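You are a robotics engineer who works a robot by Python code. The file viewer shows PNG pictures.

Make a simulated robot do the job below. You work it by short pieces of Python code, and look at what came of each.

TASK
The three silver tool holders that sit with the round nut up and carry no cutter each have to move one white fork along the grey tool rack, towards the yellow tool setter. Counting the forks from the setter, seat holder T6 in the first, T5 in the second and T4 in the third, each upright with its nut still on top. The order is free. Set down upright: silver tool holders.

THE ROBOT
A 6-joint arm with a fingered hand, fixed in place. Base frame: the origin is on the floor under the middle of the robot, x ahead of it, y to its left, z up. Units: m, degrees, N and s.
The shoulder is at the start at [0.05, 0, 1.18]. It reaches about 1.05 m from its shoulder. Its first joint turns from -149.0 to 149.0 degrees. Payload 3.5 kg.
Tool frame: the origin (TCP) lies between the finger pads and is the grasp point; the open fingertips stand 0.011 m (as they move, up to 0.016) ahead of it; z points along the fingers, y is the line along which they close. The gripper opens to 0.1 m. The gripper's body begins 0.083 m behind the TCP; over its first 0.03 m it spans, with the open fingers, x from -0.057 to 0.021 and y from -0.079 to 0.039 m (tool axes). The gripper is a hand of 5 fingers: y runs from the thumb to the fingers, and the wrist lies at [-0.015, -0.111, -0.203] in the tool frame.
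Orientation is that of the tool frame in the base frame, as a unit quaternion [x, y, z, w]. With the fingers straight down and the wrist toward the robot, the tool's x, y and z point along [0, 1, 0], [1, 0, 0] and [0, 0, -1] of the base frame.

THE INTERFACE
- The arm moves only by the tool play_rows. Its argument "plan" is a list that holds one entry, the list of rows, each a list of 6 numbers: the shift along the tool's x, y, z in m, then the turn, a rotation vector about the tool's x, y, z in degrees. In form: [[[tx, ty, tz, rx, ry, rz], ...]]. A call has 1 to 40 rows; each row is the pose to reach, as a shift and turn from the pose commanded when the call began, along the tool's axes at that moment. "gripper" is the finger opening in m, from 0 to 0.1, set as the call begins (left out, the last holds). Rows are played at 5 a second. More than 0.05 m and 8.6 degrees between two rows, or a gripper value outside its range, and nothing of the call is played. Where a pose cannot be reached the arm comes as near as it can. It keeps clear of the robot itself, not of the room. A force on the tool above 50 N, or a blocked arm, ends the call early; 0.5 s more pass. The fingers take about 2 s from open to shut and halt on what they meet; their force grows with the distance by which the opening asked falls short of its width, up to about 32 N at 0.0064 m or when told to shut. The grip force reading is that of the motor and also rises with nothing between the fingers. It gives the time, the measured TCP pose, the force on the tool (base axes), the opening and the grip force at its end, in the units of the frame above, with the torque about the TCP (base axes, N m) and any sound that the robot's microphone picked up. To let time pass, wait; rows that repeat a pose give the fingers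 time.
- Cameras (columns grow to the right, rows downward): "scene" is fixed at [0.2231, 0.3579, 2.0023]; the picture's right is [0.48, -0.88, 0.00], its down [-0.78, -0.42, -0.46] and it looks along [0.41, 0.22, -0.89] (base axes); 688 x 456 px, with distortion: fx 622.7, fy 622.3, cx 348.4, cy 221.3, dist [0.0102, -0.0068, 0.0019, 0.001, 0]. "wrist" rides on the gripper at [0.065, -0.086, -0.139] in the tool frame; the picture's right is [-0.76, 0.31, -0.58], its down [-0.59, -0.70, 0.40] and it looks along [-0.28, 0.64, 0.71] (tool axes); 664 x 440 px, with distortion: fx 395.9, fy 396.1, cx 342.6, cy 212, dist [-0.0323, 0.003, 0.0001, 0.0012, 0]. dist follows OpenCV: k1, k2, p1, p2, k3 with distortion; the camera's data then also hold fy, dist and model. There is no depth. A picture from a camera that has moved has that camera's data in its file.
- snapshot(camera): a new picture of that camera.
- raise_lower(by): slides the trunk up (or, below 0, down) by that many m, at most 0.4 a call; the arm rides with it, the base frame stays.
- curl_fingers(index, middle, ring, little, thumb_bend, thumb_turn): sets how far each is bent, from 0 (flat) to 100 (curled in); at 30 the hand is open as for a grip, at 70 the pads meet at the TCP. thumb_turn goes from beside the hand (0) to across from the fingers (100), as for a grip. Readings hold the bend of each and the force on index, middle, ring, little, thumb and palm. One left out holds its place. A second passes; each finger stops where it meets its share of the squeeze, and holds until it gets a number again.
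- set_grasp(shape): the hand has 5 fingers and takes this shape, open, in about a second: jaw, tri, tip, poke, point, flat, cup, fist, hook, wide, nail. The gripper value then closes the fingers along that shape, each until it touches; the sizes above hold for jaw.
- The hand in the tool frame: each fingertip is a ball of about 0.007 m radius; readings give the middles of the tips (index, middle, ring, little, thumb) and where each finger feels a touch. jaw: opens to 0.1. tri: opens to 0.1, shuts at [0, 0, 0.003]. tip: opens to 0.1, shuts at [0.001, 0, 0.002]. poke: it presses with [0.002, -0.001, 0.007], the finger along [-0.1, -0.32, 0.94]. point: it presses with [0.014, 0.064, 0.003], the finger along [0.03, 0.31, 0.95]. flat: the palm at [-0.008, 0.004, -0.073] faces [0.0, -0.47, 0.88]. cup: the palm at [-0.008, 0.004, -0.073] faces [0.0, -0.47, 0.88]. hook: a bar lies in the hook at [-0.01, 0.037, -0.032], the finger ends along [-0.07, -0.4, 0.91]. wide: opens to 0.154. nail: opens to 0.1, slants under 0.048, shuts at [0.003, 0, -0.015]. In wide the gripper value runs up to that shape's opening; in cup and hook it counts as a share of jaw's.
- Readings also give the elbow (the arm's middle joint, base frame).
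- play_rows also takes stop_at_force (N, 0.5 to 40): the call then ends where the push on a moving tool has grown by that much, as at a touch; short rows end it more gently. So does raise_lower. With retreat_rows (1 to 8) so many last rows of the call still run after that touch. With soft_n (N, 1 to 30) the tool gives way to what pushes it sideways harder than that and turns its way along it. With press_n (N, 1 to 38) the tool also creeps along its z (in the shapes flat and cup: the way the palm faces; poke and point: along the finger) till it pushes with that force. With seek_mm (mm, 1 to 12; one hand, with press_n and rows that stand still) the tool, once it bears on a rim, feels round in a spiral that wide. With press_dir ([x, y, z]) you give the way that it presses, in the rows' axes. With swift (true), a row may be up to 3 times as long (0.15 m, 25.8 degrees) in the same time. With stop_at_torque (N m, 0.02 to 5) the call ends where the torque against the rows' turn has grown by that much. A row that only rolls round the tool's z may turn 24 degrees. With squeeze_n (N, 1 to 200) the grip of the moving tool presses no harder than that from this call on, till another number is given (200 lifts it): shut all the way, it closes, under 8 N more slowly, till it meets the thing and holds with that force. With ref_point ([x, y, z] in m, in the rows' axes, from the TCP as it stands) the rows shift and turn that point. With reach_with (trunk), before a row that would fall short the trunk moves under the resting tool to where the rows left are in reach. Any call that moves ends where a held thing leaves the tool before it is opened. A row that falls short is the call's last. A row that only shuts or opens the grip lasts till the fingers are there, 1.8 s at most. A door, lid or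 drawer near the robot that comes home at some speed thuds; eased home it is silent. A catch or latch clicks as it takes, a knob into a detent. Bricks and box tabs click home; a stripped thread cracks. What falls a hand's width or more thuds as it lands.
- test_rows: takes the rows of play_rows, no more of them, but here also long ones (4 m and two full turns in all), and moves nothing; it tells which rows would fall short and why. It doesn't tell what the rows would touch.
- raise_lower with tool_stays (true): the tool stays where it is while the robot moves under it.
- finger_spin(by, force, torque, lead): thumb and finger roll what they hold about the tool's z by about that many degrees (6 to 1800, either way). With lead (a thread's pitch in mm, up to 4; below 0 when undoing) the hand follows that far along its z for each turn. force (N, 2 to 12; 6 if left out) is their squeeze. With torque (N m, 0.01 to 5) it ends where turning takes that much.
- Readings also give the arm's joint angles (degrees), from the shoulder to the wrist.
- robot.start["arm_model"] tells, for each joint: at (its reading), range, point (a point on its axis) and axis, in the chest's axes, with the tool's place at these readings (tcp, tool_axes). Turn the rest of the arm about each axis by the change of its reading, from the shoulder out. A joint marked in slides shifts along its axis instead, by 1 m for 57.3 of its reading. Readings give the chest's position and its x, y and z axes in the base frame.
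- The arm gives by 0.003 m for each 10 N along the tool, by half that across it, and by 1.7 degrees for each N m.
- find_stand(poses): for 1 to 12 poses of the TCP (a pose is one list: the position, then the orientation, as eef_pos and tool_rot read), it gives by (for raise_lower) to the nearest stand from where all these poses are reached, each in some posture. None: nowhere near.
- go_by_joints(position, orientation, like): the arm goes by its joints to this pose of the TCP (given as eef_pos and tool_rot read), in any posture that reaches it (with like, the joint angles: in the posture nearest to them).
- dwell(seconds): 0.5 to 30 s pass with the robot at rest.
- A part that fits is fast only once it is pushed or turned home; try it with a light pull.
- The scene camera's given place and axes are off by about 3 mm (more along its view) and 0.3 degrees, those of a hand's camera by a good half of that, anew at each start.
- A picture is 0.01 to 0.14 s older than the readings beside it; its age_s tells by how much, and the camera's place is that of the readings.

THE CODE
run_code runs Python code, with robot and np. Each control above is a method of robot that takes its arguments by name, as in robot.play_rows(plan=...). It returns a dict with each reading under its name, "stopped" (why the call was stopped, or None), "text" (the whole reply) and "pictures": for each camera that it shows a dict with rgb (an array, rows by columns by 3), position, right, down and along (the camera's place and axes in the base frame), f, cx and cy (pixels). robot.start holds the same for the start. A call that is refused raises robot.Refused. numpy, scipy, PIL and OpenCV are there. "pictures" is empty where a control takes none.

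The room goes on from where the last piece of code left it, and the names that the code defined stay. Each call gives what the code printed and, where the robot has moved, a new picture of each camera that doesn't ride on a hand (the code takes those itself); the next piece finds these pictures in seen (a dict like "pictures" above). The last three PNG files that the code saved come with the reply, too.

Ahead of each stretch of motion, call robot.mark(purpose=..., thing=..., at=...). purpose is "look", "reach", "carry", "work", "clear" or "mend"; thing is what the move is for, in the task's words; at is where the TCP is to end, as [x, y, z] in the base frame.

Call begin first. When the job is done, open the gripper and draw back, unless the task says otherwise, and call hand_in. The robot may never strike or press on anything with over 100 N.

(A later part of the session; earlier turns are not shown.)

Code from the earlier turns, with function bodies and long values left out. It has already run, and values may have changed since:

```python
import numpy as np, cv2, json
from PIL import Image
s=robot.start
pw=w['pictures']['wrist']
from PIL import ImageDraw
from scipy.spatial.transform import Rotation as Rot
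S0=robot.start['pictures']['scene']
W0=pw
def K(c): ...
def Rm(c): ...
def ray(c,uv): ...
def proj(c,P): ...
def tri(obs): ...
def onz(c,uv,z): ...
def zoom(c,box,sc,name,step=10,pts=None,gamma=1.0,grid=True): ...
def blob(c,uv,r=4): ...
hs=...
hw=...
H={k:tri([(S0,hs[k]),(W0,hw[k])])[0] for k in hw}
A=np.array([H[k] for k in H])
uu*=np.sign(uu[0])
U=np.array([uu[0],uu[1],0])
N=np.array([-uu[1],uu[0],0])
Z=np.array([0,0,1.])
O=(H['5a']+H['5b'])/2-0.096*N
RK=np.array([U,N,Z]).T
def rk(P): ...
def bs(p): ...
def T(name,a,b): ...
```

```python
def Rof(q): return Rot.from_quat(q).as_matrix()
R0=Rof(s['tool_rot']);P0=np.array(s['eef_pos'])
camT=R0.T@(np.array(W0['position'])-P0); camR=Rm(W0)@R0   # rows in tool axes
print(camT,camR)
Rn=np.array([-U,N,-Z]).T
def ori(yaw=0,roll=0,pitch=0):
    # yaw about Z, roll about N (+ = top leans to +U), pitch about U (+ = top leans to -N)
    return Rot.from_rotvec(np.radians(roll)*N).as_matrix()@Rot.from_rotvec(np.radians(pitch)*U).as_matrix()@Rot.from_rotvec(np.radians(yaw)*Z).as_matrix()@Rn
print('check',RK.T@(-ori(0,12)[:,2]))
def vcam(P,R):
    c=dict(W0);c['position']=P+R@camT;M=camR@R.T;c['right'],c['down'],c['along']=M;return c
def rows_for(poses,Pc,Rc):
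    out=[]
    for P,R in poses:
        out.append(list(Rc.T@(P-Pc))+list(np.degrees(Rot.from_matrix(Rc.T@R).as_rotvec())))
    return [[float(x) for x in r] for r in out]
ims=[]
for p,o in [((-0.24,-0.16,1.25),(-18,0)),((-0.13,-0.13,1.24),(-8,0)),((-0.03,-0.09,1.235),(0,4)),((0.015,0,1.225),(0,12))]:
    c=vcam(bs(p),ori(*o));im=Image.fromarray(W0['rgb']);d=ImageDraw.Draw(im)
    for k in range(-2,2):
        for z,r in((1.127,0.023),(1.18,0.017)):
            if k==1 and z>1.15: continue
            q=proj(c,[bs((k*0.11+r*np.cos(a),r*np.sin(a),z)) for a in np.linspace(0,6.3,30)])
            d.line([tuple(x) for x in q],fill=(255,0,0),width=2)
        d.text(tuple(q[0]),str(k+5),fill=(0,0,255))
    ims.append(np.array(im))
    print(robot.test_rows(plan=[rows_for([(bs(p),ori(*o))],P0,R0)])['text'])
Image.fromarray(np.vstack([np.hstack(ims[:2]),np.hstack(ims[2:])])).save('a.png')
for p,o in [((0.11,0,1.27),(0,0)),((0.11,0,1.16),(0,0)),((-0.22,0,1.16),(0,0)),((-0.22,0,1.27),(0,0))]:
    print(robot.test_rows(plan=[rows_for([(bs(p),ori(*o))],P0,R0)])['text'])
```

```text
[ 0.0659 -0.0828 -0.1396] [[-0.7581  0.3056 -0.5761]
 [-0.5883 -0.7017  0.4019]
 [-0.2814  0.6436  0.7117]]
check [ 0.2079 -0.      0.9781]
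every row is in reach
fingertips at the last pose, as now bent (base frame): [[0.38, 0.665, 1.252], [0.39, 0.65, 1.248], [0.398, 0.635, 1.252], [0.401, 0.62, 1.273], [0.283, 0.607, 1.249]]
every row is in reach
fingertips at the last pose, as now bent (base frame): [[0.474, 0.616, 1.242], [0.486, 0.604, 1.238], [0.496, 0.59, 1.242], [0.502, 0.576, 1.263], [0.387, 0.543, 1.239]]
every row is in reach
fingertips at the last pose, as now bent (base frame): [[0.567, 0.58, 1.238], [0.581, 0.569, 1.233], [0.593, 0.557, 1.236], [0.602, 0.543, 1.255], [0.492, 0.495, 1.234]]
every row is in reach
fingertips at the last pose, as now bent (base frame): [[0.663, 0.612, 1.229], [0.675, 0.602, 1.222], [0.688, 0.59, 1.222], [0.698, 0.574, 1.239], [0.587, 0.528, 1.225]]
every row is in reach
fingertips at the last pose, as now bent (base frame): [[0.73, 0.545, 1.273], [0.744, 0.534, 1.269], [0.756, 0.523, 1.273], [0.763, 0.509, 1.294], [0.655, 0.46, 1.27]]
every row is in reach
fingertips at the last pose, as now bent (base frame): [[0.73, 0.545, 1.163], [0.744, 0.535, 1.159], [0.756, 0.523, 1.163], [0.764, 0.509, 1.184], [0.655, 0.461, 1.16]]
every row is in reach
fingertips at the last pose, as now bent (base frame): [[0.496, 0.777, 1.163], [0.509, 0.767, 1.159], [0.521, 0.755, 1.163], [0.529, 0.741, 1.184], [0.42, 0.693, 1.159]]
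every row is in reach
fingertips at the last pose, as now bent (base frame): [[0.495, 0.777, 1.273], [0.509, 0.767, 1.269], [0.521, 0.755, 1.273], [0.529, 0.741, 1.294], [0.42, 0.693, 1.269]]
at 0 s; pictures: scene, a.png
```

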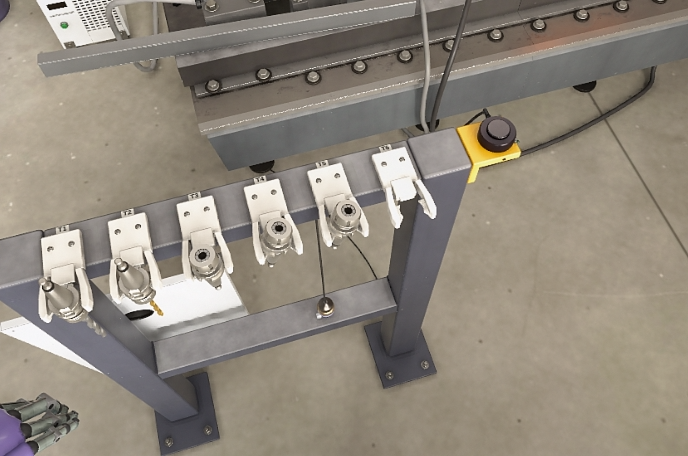

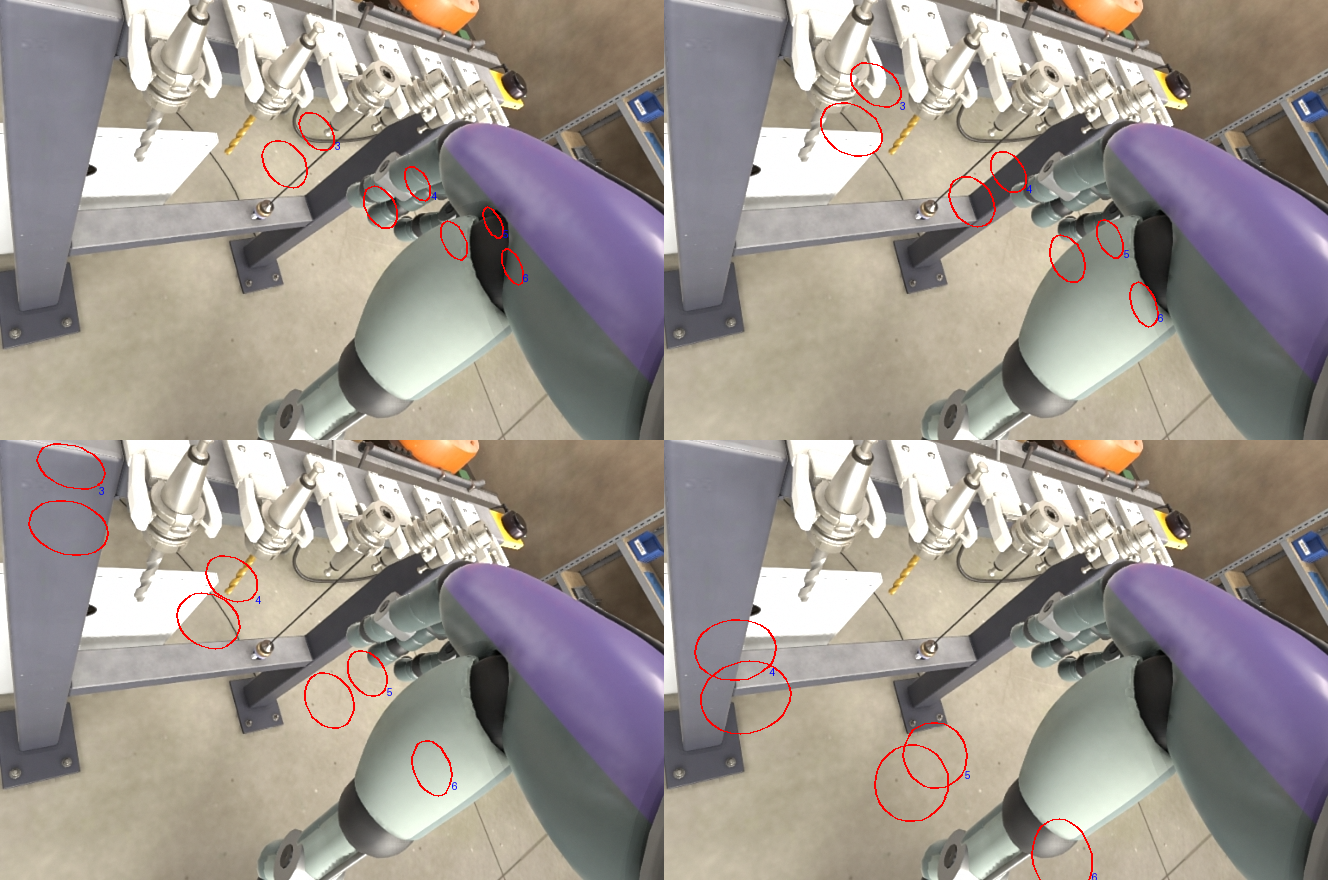

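```python
from scipy.interpolate import CubicSpline, PchipInterpolator
from scipy.spatial.transform import Slerp
cmd={'P':P0.copy(),'R':R0.copy()}
def path(wps,step=0.035,astep=6.0,ease=True,lin=False,nmin=1):
    Ps=np.array([cmd['P']]+[w[0] for w in wps]);Rs=Rot.from_matrix([cmd['R']]+[w[1] for w in wps])
    d=[max(np.linalg.norm(Ps[i+1]-Ps[i])/step,np.degrees((Rs[i].inv()*Rs[i+1]).magnitude())/astep,1e-3) for i in range(len(Ps)-1)]
    t=np.r_[0,np.cumsum(d)]
    n=max(nmin,int(np.ceil(t[-1]*(1.25 if ease else 1))))
    x=np.arange(1,n+1)/n
    if ease: x=x-0.25*np.sin(2*np.pi*x)/(2*np.pi)*1.0 if n<4 else x-0.25*np.sin(2*np.pi*x)/(2*np.pi)
    tt=np.clip(x*t[-1],0,t[-1])
    PP=np.array([np.interp(tt,t,Ps[:,i]) for i in range(3)]).T if (lin or len(Ps)==2) else PchipInterpolator(t,Ps@RK)(tt)@RK.T
    RR=Slerp(t,Rs)(tt).as_matrix()
    return list(zip(PP,RR))
def show(r):
    R=Rof(r['tool_rot'])
    print('t',r['clock'],'stop',r['stopped'],'| pos',rk(r['eef_pos']),'cmd',rk(cmd['P']),'| up',RK.T@(-R[:,2]),'| F',RK.T@np.array(r['wrist_force']),'Tq',RK.T@np.array(r['wrist_torque']),'| open',r['opening'],'grip',r['grip_force'],r['finger forces'])
def play(poses,**kw):
    r=robot.play_rows(plan=[rows_for(poses,cmd['P'],cmd['R'])],**kw)
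    if r['stopped'] is None and not any(k in kw for k in('press_n','soft_n')):
        cmd['P'],cmd['R']=poses[-1][0].copy(),poses[-1][1].copy()
    else:
        cmd['P'],cmd['R']=np.array(r['eef_pos']),Rof(r['tool_rot'])
    show(r);return r
pics={}
def snap(name,cam='wrist',r=None):
    w=robot.snapshot(camera=cam);c=w['pictures'][cam];pics[name]=c
    if r is not None: c['tcp']=np.array(r['eef_pos']);c['R']=Rof(r['tool_rot'])
    Image.fromarray(c['rgb']).save(name+'_raw.bmp');return c
robot.mark(purpose='reach',thing='silver tool holder T6 (now in the second fork)',at=[float(x) for x in bs((0.004,0,1.168))])
r=robot.set_grasp(shape='tri');print(r['text'])
r=play(path([(bs((-0.125,-0.135,1.24)),ori(-8,0))]))
print(r['text'])
W1=snap('W1',r=r)
print({k:v for k,v in W1.items() if k!='rgb'})
zoom(W1,(0,0,664,440),2,'a.png',grid=False,gamma=1.3)
zoom(W1,(130,30,400,260),5,'b.png',gamma=1.8)
```

```text
clock: 0.9
eef_pos: [0.1296, 0.7316, 1.2638]
tool_rot: [0.707, 0.708, -0.001, 0.001]
wrist_force: [-0.5, -0.1, 0.4]
wrist_torque: [0.01, 0.0, 0.02]
opening: 0.0999
grip_force: 0.1
shape: tri
bend: [31.0, 30.0, 90.0, 92.0, 29.0, 98.0]
finger forces: [0.0, 0.0, 0.0, 0.0, 0.1, 0.0]
fingertips: [[0.0088, 0.0546, -0.0003], [-0.009, 0.0569, 0.0035], [-0.0237, -0.015, -0.0349], [-0.0358, -0.0134, -0.0416], [-0.0003, -0.0578, 0.0038]]
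joint angles: [-92.4, 112.1, 0.0, 16.7, -39.5, -108.8, 78.1]
elbow: [0.023, 0.6229, 1.4356]
trunk travel left (down, up): [-0.675, 0.035]
chest position: [-0.0021, 0.0025, 1.1795]
chest axes: [[1.0, 0.0, 0.0006], [0.0, 1.0, -0.0024], [-0.0006, 0.0024, 1.0]]
t 4.5 stop None | pos [-0.1223 -0.1349  1.2424] cmd [-0.125 -0.135  1.24 ] | up [-0.0007 -0.0044  1.    ] | F [-0.2089  0.4964  0.3   ] Tq [-0.0496 -0.0209  0.    ] | open 0.0999 grip 0.0 [0.0, 0.0, 0.0, 0.0, 0.0, 0.0]
clock: 4.5
eef_pos: [0.434, 0.5701, 1.2424]
tool_rot: [0.446, 0.895, 0.002, 0.001]
wrist_force: [0.2, 0.5, 0.3]
wrist_torque: [-0.05, 0.02, 0.0]
opening: 0.0999
grip_force: 0.0
shape: tri
bend: [31.0, 30.0, 93.0, 95.0, 29.0, 98.0]
finger forces: [0.0, 0.0, 0.0, 0.0, 0.0, 0.0]
fingertips: [[0.0088, 0.0546, -0.0003], [-0.009, 0.0569, 0.0035], [-0.0243, -0.0171, -0.0397], [-0.0332, -0.016, -0.048], [-0.0003, -0.0578, 0.0038]]
joint angles: [-58.2, 114.8, 0.0, 8.8, -12.8, -79.7, 19.4]
elbow: [0.3061, 0.4103, 1.4023]
joints allow a turn about the tool's z of: [70.0, -70.0]
trunk travel left (down, up): [-0.675, 0.035]
chest position: [-0.0003, 0.0022, 1.1785]
chest axes: [[1.0, 0.0, -0.0002], [0.0, 1.0, -0.0019], [0.0002, 0.0019, 1.0]]
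{'position': array([0.327 , 0.5705, 1.3794]), 'right': array([ 0.699 , -0.419 ,  0.5795]), 'down': array([-0.2042, -0.8936, -0.3997]), 'along': array([ 0.6853,  0.161 , -0.7102]), 'f': 395.9, 'cx': 342.6, 'cy': 212.0, 'fy': 396.1, 'dist': array([-0.0323,  0.003 ,  0.0001,  0.0012,  0.    ]), 'model': 'radial', 'age_s': 0.023, 'tcp': array([0.434 , 0.5701, 1.2424]), 'R': array([[-0.6021,  0.7984,  0.0036],
       [ 0.7984,  0.6021,  0.0027],
       [-0.    ,  0.0045, -1.    ]])}
at 4 s; pictures: scene, a.png, b.png
```

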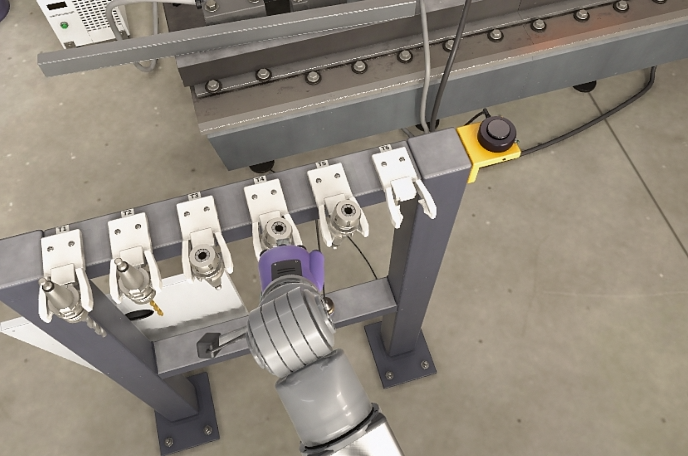

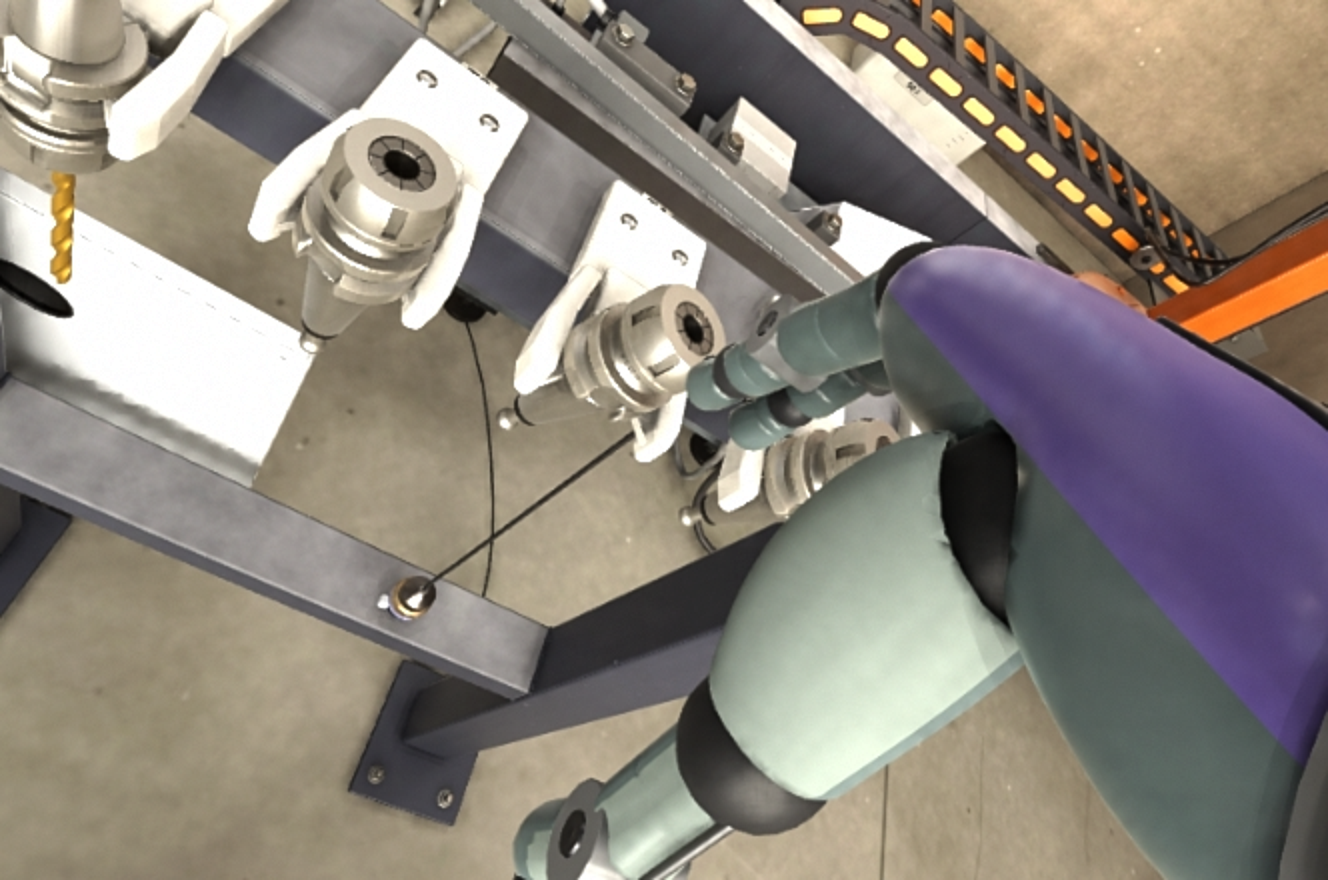

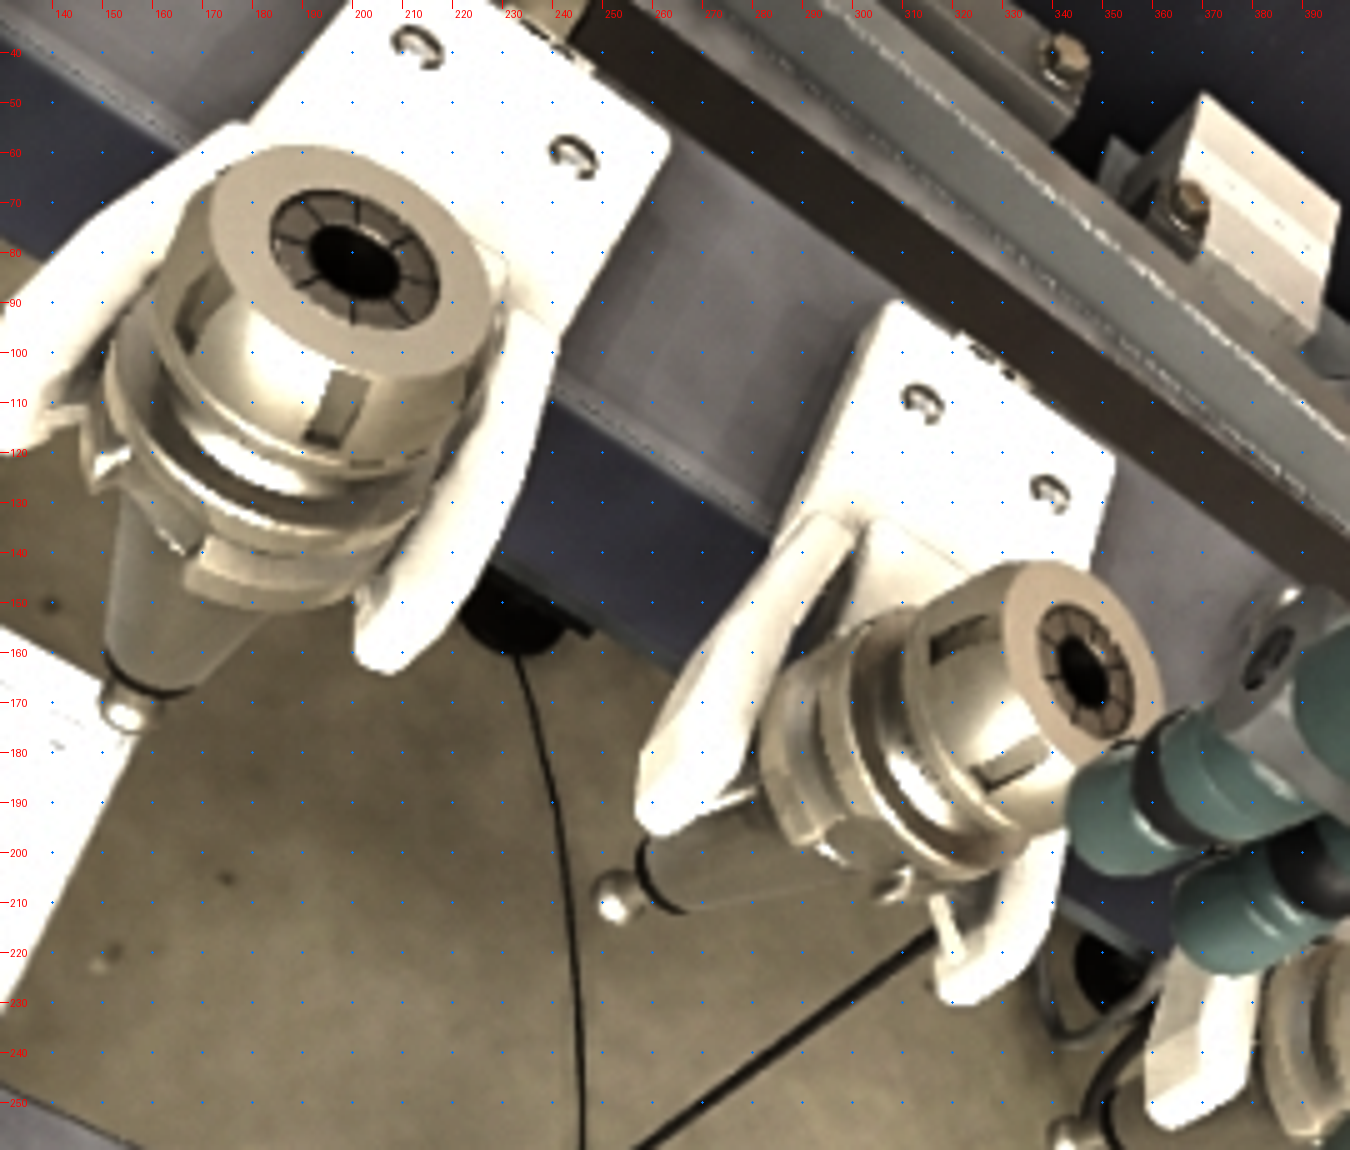

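```python
zoom(W1,(115,20,265,185),8,'a.png',gamma=2.2)
zoom(W1,(240,100,400,280),7,'b.png',gamma=2.2)
zoom(W1,(0,0,150,150),8,'c.png',gamma=2.2)
for c in (W0,W1):
    R=c.get('R',R0);P=c.get('tcp',P0)
    print(R.T@(np.array(c['position'])-P))
```

```text
[ 0.0659 -0.0828 -0.1396]
[ 0.0647 -0.0846 -0.1374]
at 4 s; pictures: a.png, b.png, c.png
```

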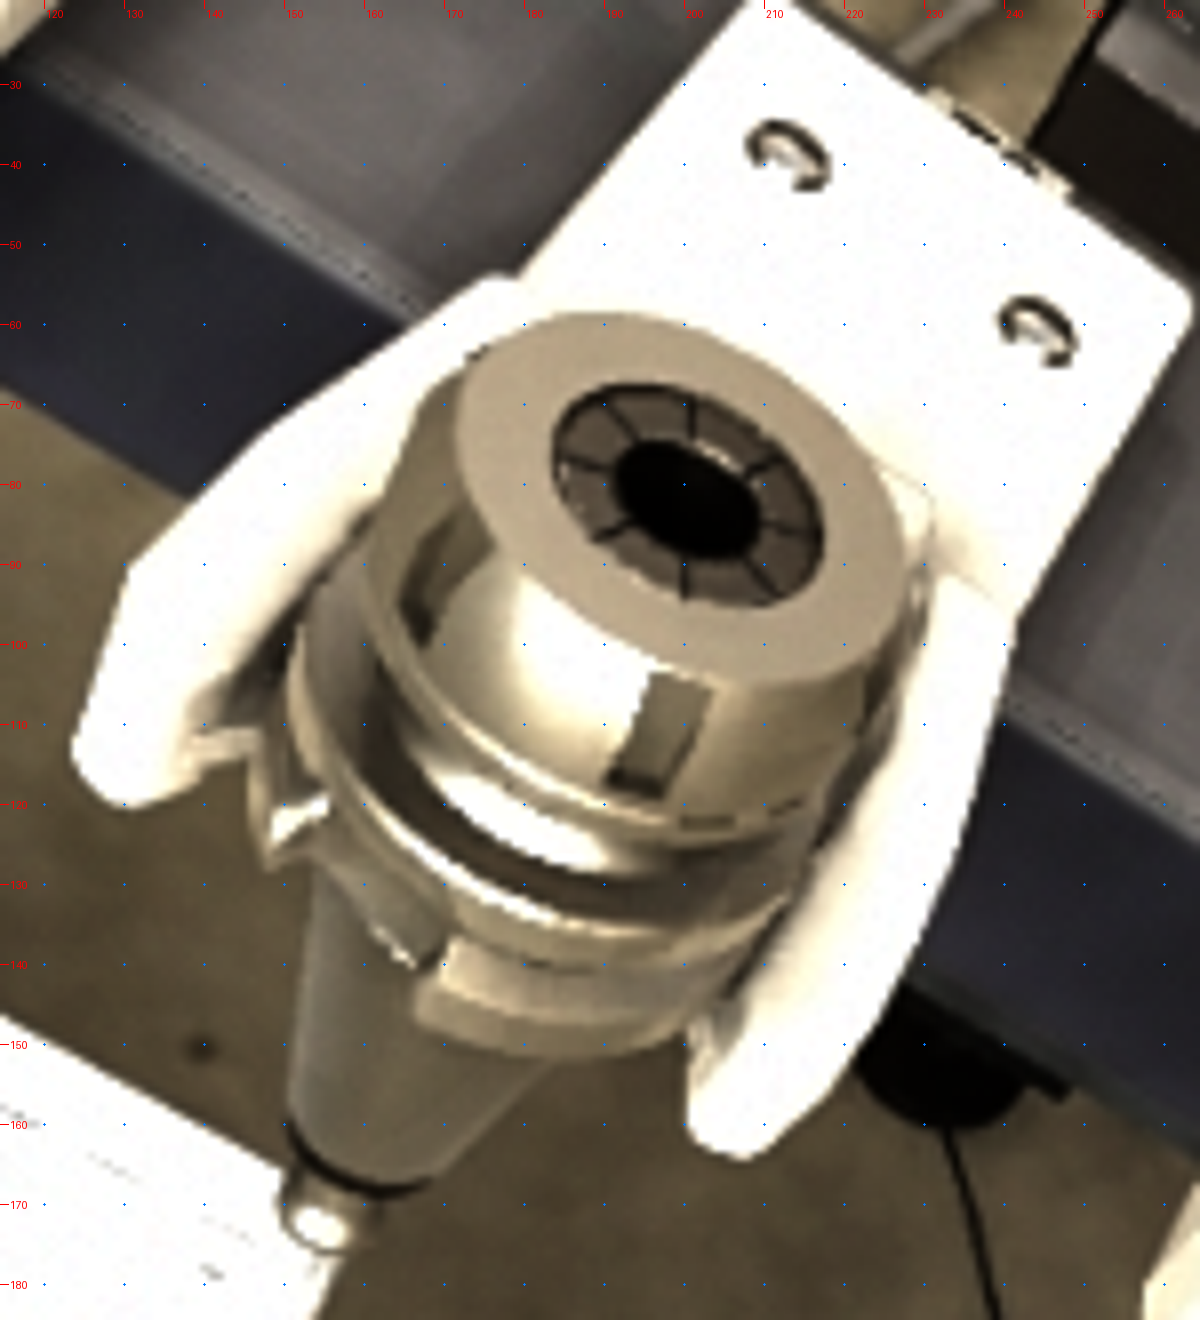

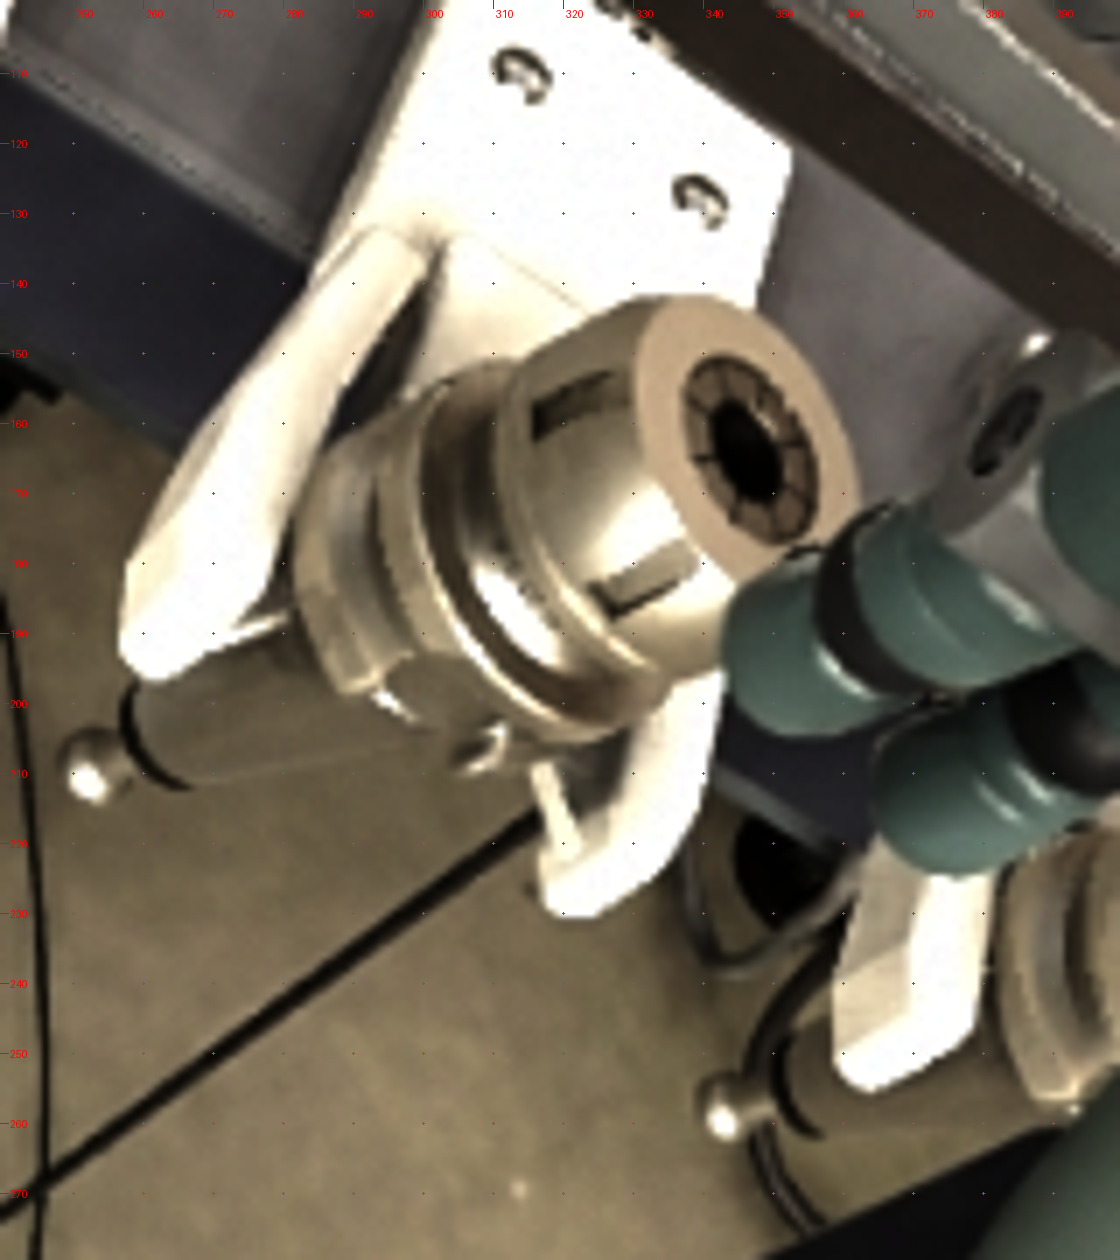

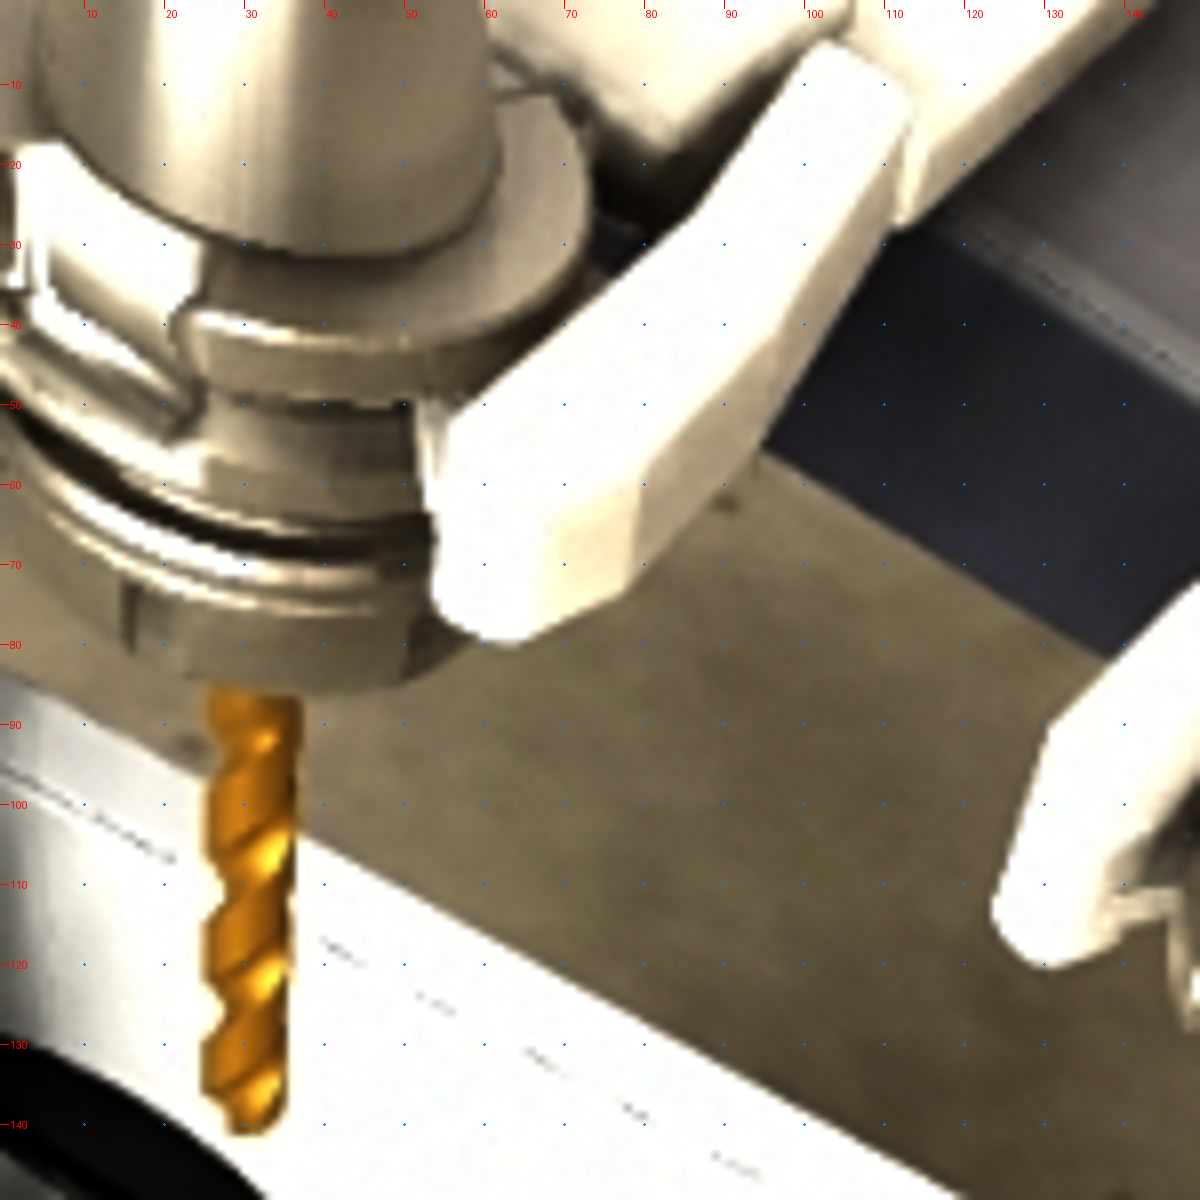

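```python
def T3(name,obs):
    P,r=tri(obs);print(name,rk(P),r);return P
T3('3b',[(S0,hs['3b']),(W0,hw['3b']),(W1,(244.3,61.2))])
T3('3a',[(S0,hs['3a']),(W1,(213,39.2))])
T3('4a',[(S0,hs['4a']),(W0,hw['4a']),(W1,(314.2,110.5))])
T3('4b',[(S0,hs['4b']),(W0,hw['4b']),(W1,(339.6,128.5))])
T3('4a ww',[(W0,hw['4a']),(W1,(314.2,110.5))])
T3('3b ww',[(W0,hw['3b']),(W1,(244.3,61.2))])
n3=T3('nut3',[(S0,(201.8,254.8)),(W0,(386.8,73.5)),(W1,(200.4,81.3))])
T3('nut3 ww',[(W0,(386.8,73.5)),(W1,(200.4,81.3))])
s3=T3('stud3',[(S0,(218,287)),(W0,(327.5,132)),(W1,(155.3,170.5))])
n4=T3('nut4',[(S0,(278.4,227.6)),(W0,(445.5,79)),(W1,(346.8,163.7))])
s4=T3('stud4',[(S0,(271,264.5)),(W0,(375,126.5)),(W1,(253.3,208.8))])
T3('F4 R ridge tip',[(S0,(290.5,247)),(W1,(316.5,209))])
T3('F4 L ridge tip',[(S0,(266,256)),(W1,(281,188))])
T3('F4 L tip',[(S0,(261.5,263.5)),(W0,(399.5,117.5)),(W1,(261.5,196))])
T3('F4 R tip',[(S0,(299.5,253.5)),(W1,(321.5,230))])
T3('F3 R tip',[(S0,(230,272.5)),(W1,(206.5,163.5))])
T3('F3 L tip',[(W0,(337,111)),(W1,(130.5,120))])
T3('F2 R tip',[(W0,(303,107)),(W1,(62,79.5))])
T3('F2 R ridge tip',[(W0,(295.5,94)),(W1,(52.5,49.5))])
prof=[(0,0.0175),(-0.004,0.0195),(-0.019,0.0195),(-0.030,0.023),(-0.035,0.023),(-0.047,0.023),(-0.052,0.023),(-0.102,0.009),(-0.122,0.0055)]
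def circ(top,ax,h,r,n=90):
    a=np.linspace(0,2*np.pi,n);e1=np.cross(ax,N);e1/=np.linalg.norm(e1);e2=np.cross(ax,e1)
    return top+ax*h+r*(np.outer(np.cos(a),e1)+np.outer(np.sin(a),e2))
def ov(c,top,ax,pr=None): return np.vstack([proj(c,circ(top,ax,h,r,60)) for h,r in (pr or prof)])
a3=(n3-s3)/np.linalg.norm(n3-s3);a4=(n4-s4)/np.linalg.norm(n4-s4);print(a3@RK,a4@RK,np.linalg.norm(n3-s3),np.linalg.norm(n4-s4))
zoom(W1,(115,20,265,185),8,'a.png',gamma=2.2,grid=False,pts=ov(W1,n3,a3))
zoom(W1,(240,100,400,240),8,'b.png',gamma=2.2,grid=False,pts=ov(W1,n4,a4))
```

```text
3b [-0.2024  0.0966  1.126 ] [0.0015 0.0021 0.0007]
3a [-0.2337  0.0935  1.1281] [0.0002 0.0002]
4a [-0.1236  0.0966  1.1256] [0.0017 0.0022 0.0007]
4b [-0.0917  0.0962  1.1257] [0.0018 0.0022 0.0004]
4a ww [-0.1225  0.0991  1.1246] [0.0012 0.0012]
3b ww [-0.2019  0.0985  1.1253] [0.0012 0.0012]
nut3 [-0.2178 -0.0095  1.1786] [0.0016 0.0016 0.0005]
nut3 ww [-0.2175 -0.0081  1.1783] [0.0007 0.0007]
stud3 [-0.2175 -0.0103  1.0573] [0.0029 0.0025 0.0005]
nut4 [-0.1009  0.0001  1.1811] [0.0017 0.0019 0.0003]
stud4 [-0.1261  0.0008  1.0629] [0.0028 0.0024 0.0005]
F4 R ridge tip [-0.0899 -0.0102  1.1257] [0.0009 0.0009]
F4 L ridge tip [-0.1298 -0.021   1.1397] [0.0007 0.0007]
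F4 L tip [-0.1381 -0.0199  1.1173] [0.0016 0.0017 0.0015]
F4 R tip [-0.0788 -0.0241  1.1226] [0.0004 0.0004]
F3 R tip [-0.1873 -0.0281  1.1298] [0.0007 0.0007]
F3 L tip [-0.2469 -0.0169  1.1143] [0.0006 0.0006]
F2 R tip [-0.296  -0.0164  1.1144] [0.0005 0.0005]
F2 R ridge tip [-0.309  -0.0073  1.1247] [0.0003 0.0003]
[-0.0025  0.0068  1.    ] [ 0.2086 -0.0056  0.978 ] 0.12125827476981746 0.12092891868206253
at 4 s; pictures: a.png, b.png
```

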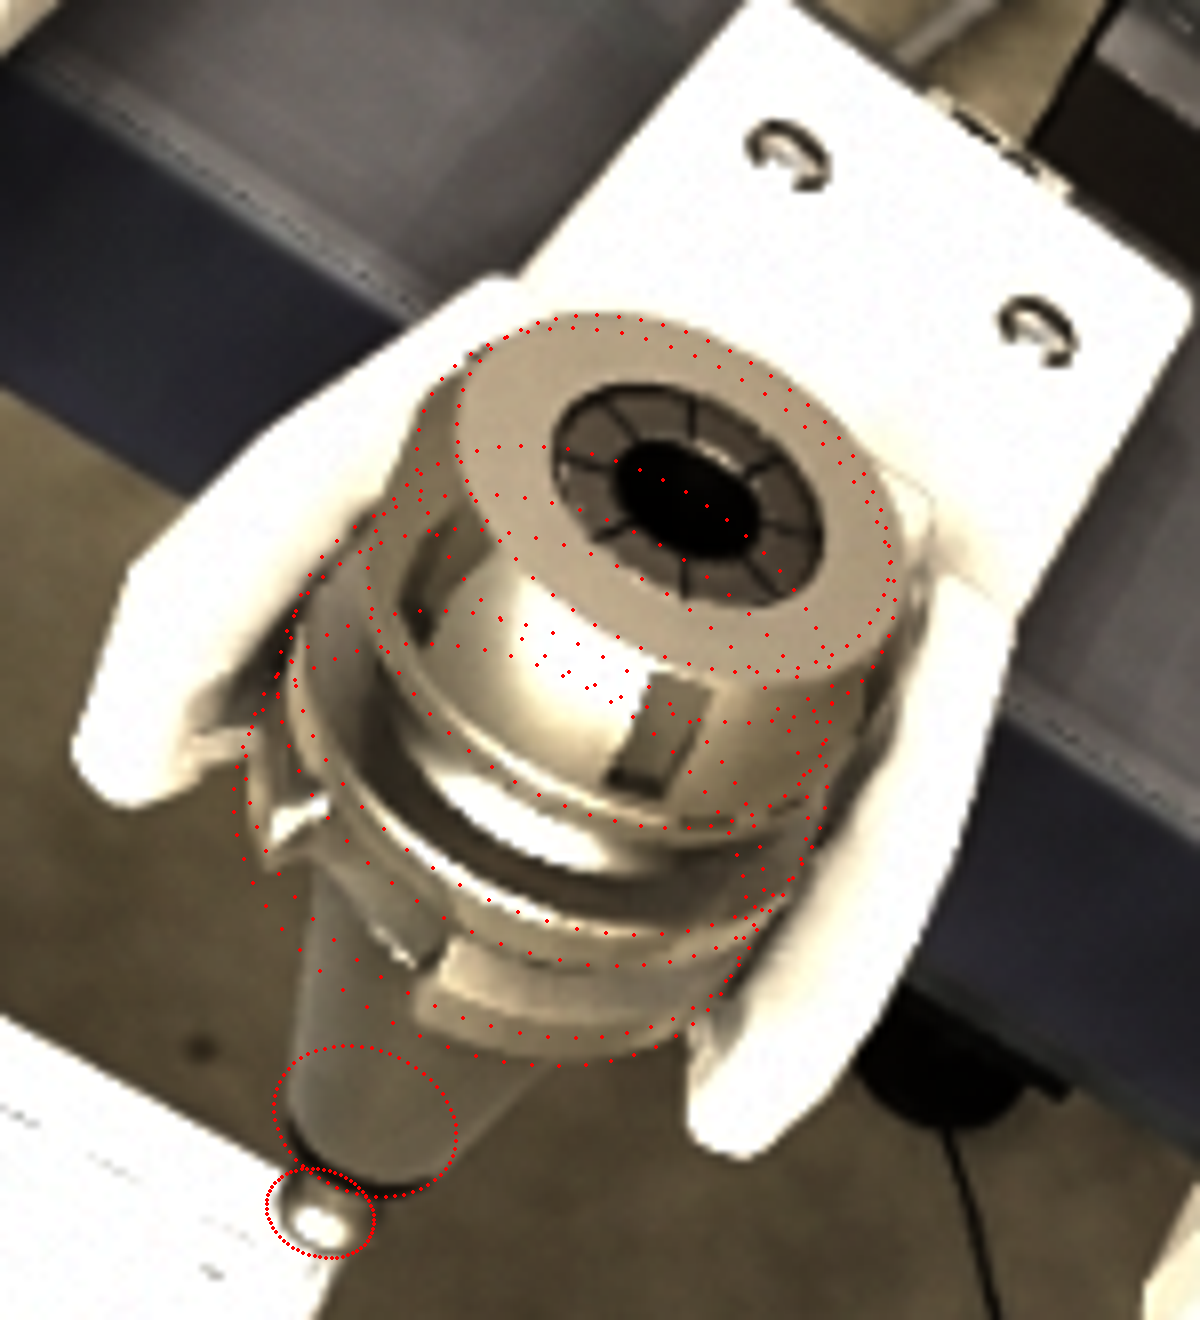

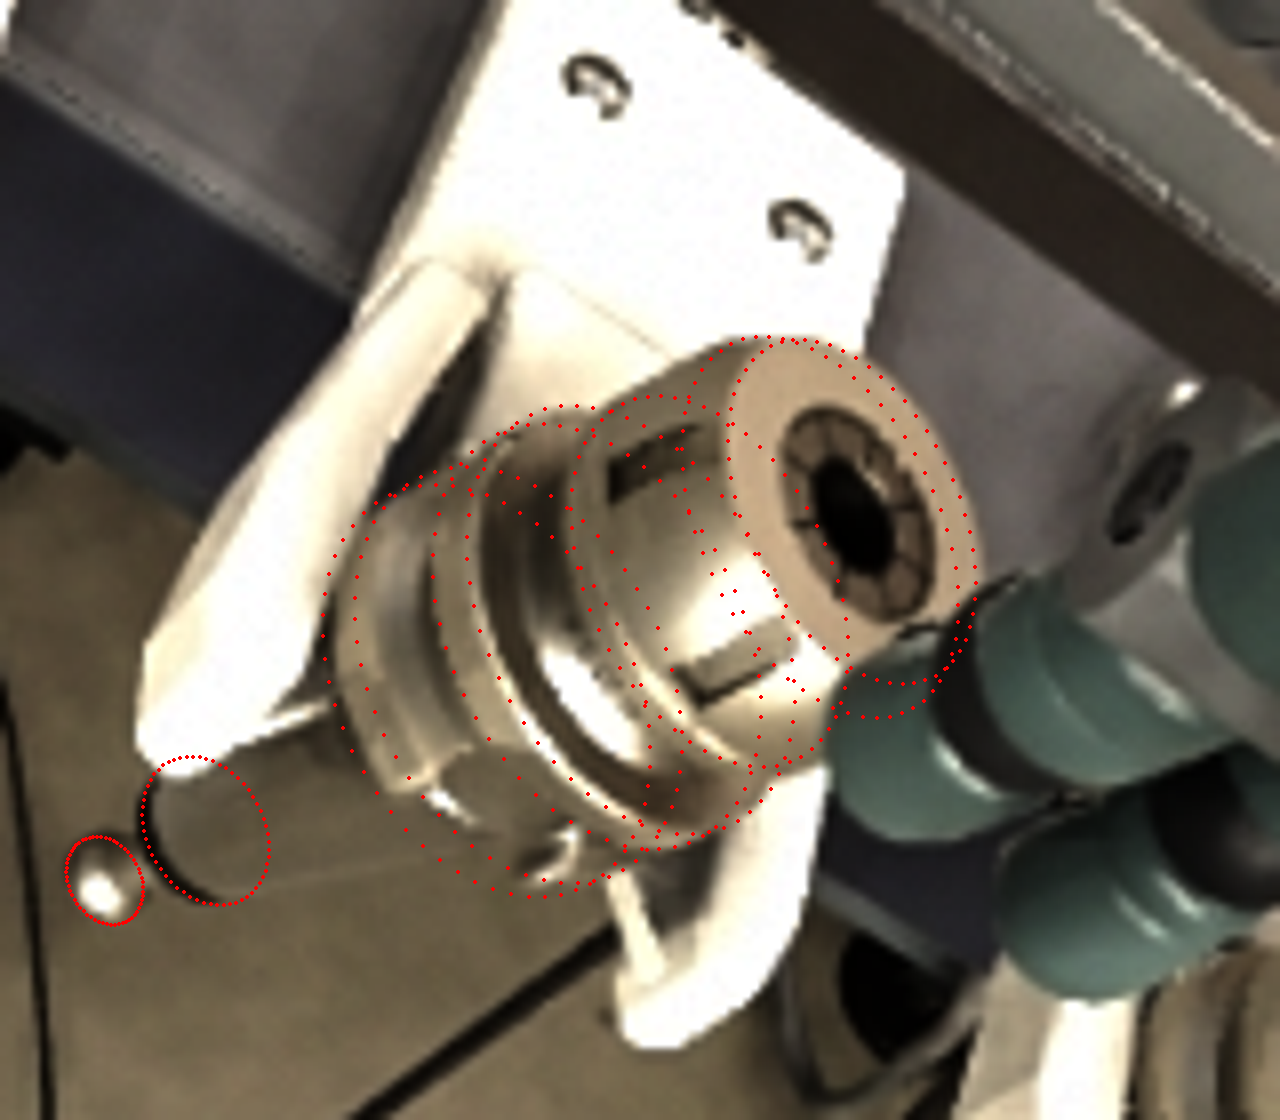

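```python
s5=T3('stud5',[(S0,(334.5,246)),(W0,(420,129.5)),(W1,(343,257.5))])
n5=T3('nut5',[(S0,(348,209.8)),(W0,(487,88.5))])
a5=(n5-s5)/np.linalg.norm(n5-s5);print(a5@RK)
R5=ori(0,12);ax=-R5[:,2]
pre=n5+ax*0.040
r=play(path([(bs((-0.03,-0.045,1.238)),ori(-2,8)),(pre,R5)]),gripper=0.08)
print(r['text'])
W2=snap('W2',r=r)
print(W2['R'].T@(W2['position']-W2['tcp']))
zoom(W2,(0,0,664,440),2,'a.png',grid=False,gamma=1.5)
zoom(W2,(140,200,360,420),6,'b.png',gamma=2.0,pts=ov(W2,n5,a5))
```

```text
stud5 [-0.0168  0.003   1.0619] [0.0027 0.0023 0.0008]
nut5 [ 0.0062 -0.0001  1.1813] [0.0026 0.0026]
[ 0.1895 -0.0257  0.9816]
t 6.6 stop None | pos [0.0166 0.0008 1.2236] cmd [ 0.0146 -0.0001  1.2205] | up [ 0.2095 -0.0026  0.9778] | F [ 0.4917 -0.4982  0.3   ] Tq [-0.0142 -0.014  -0.03  ] | open 0.0763 grip 0.0 [0.0, 0.1, 0.0, 0.1, 0.0, 0.1]
clock: 6.6
eef_pos: [0.6282, 0.5691, 1.2236]
tool_rot: [0.379, 0.919, 0.041, -0.097]
wrist_force: [0.0, -0.7, 0.3]
wrist_torque: [-0.02, 0.0, -0.03]
opening: 0.0763
grip_force: 0.0
shape: tri
bend: [39.0, 38.0, 93.0, 95.0, 37.0, 98.0]
finger forces: [0.0, 0.1, 0.0, 0.1, 0.0, 0.1]
fingertips: [[0.0094, 0.0469, 0.0025], [-0.0087, 0.0489, 0.0034], [-0.0243, -0.0171, -0.0397], [-0.0332, -0.016, -0.048], [0.0002, -0.0491, 0.003]]
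joint angles: [-39.7, 108.9, 0.0, 14.9, 13.6, -72.5, -1.3]
elbow: [0.5148, 0.3863, 1.3886]
joints allow a turn about the tool's z of: [70.0, -60.0]
trunk travel left (down, up): [-0.675, 0.035]
chest position: [0.0003, 0.0019, 1.179]
chest axes: [[1.0, 0.0, -0.0006], [0.0, 1.0, -0.0018], [0.0006, 0.0018, 1.0]]
[ 0.0649 -0.0856 -0.1383]
at 7 s; pictures: scene, a.png, b.png
```

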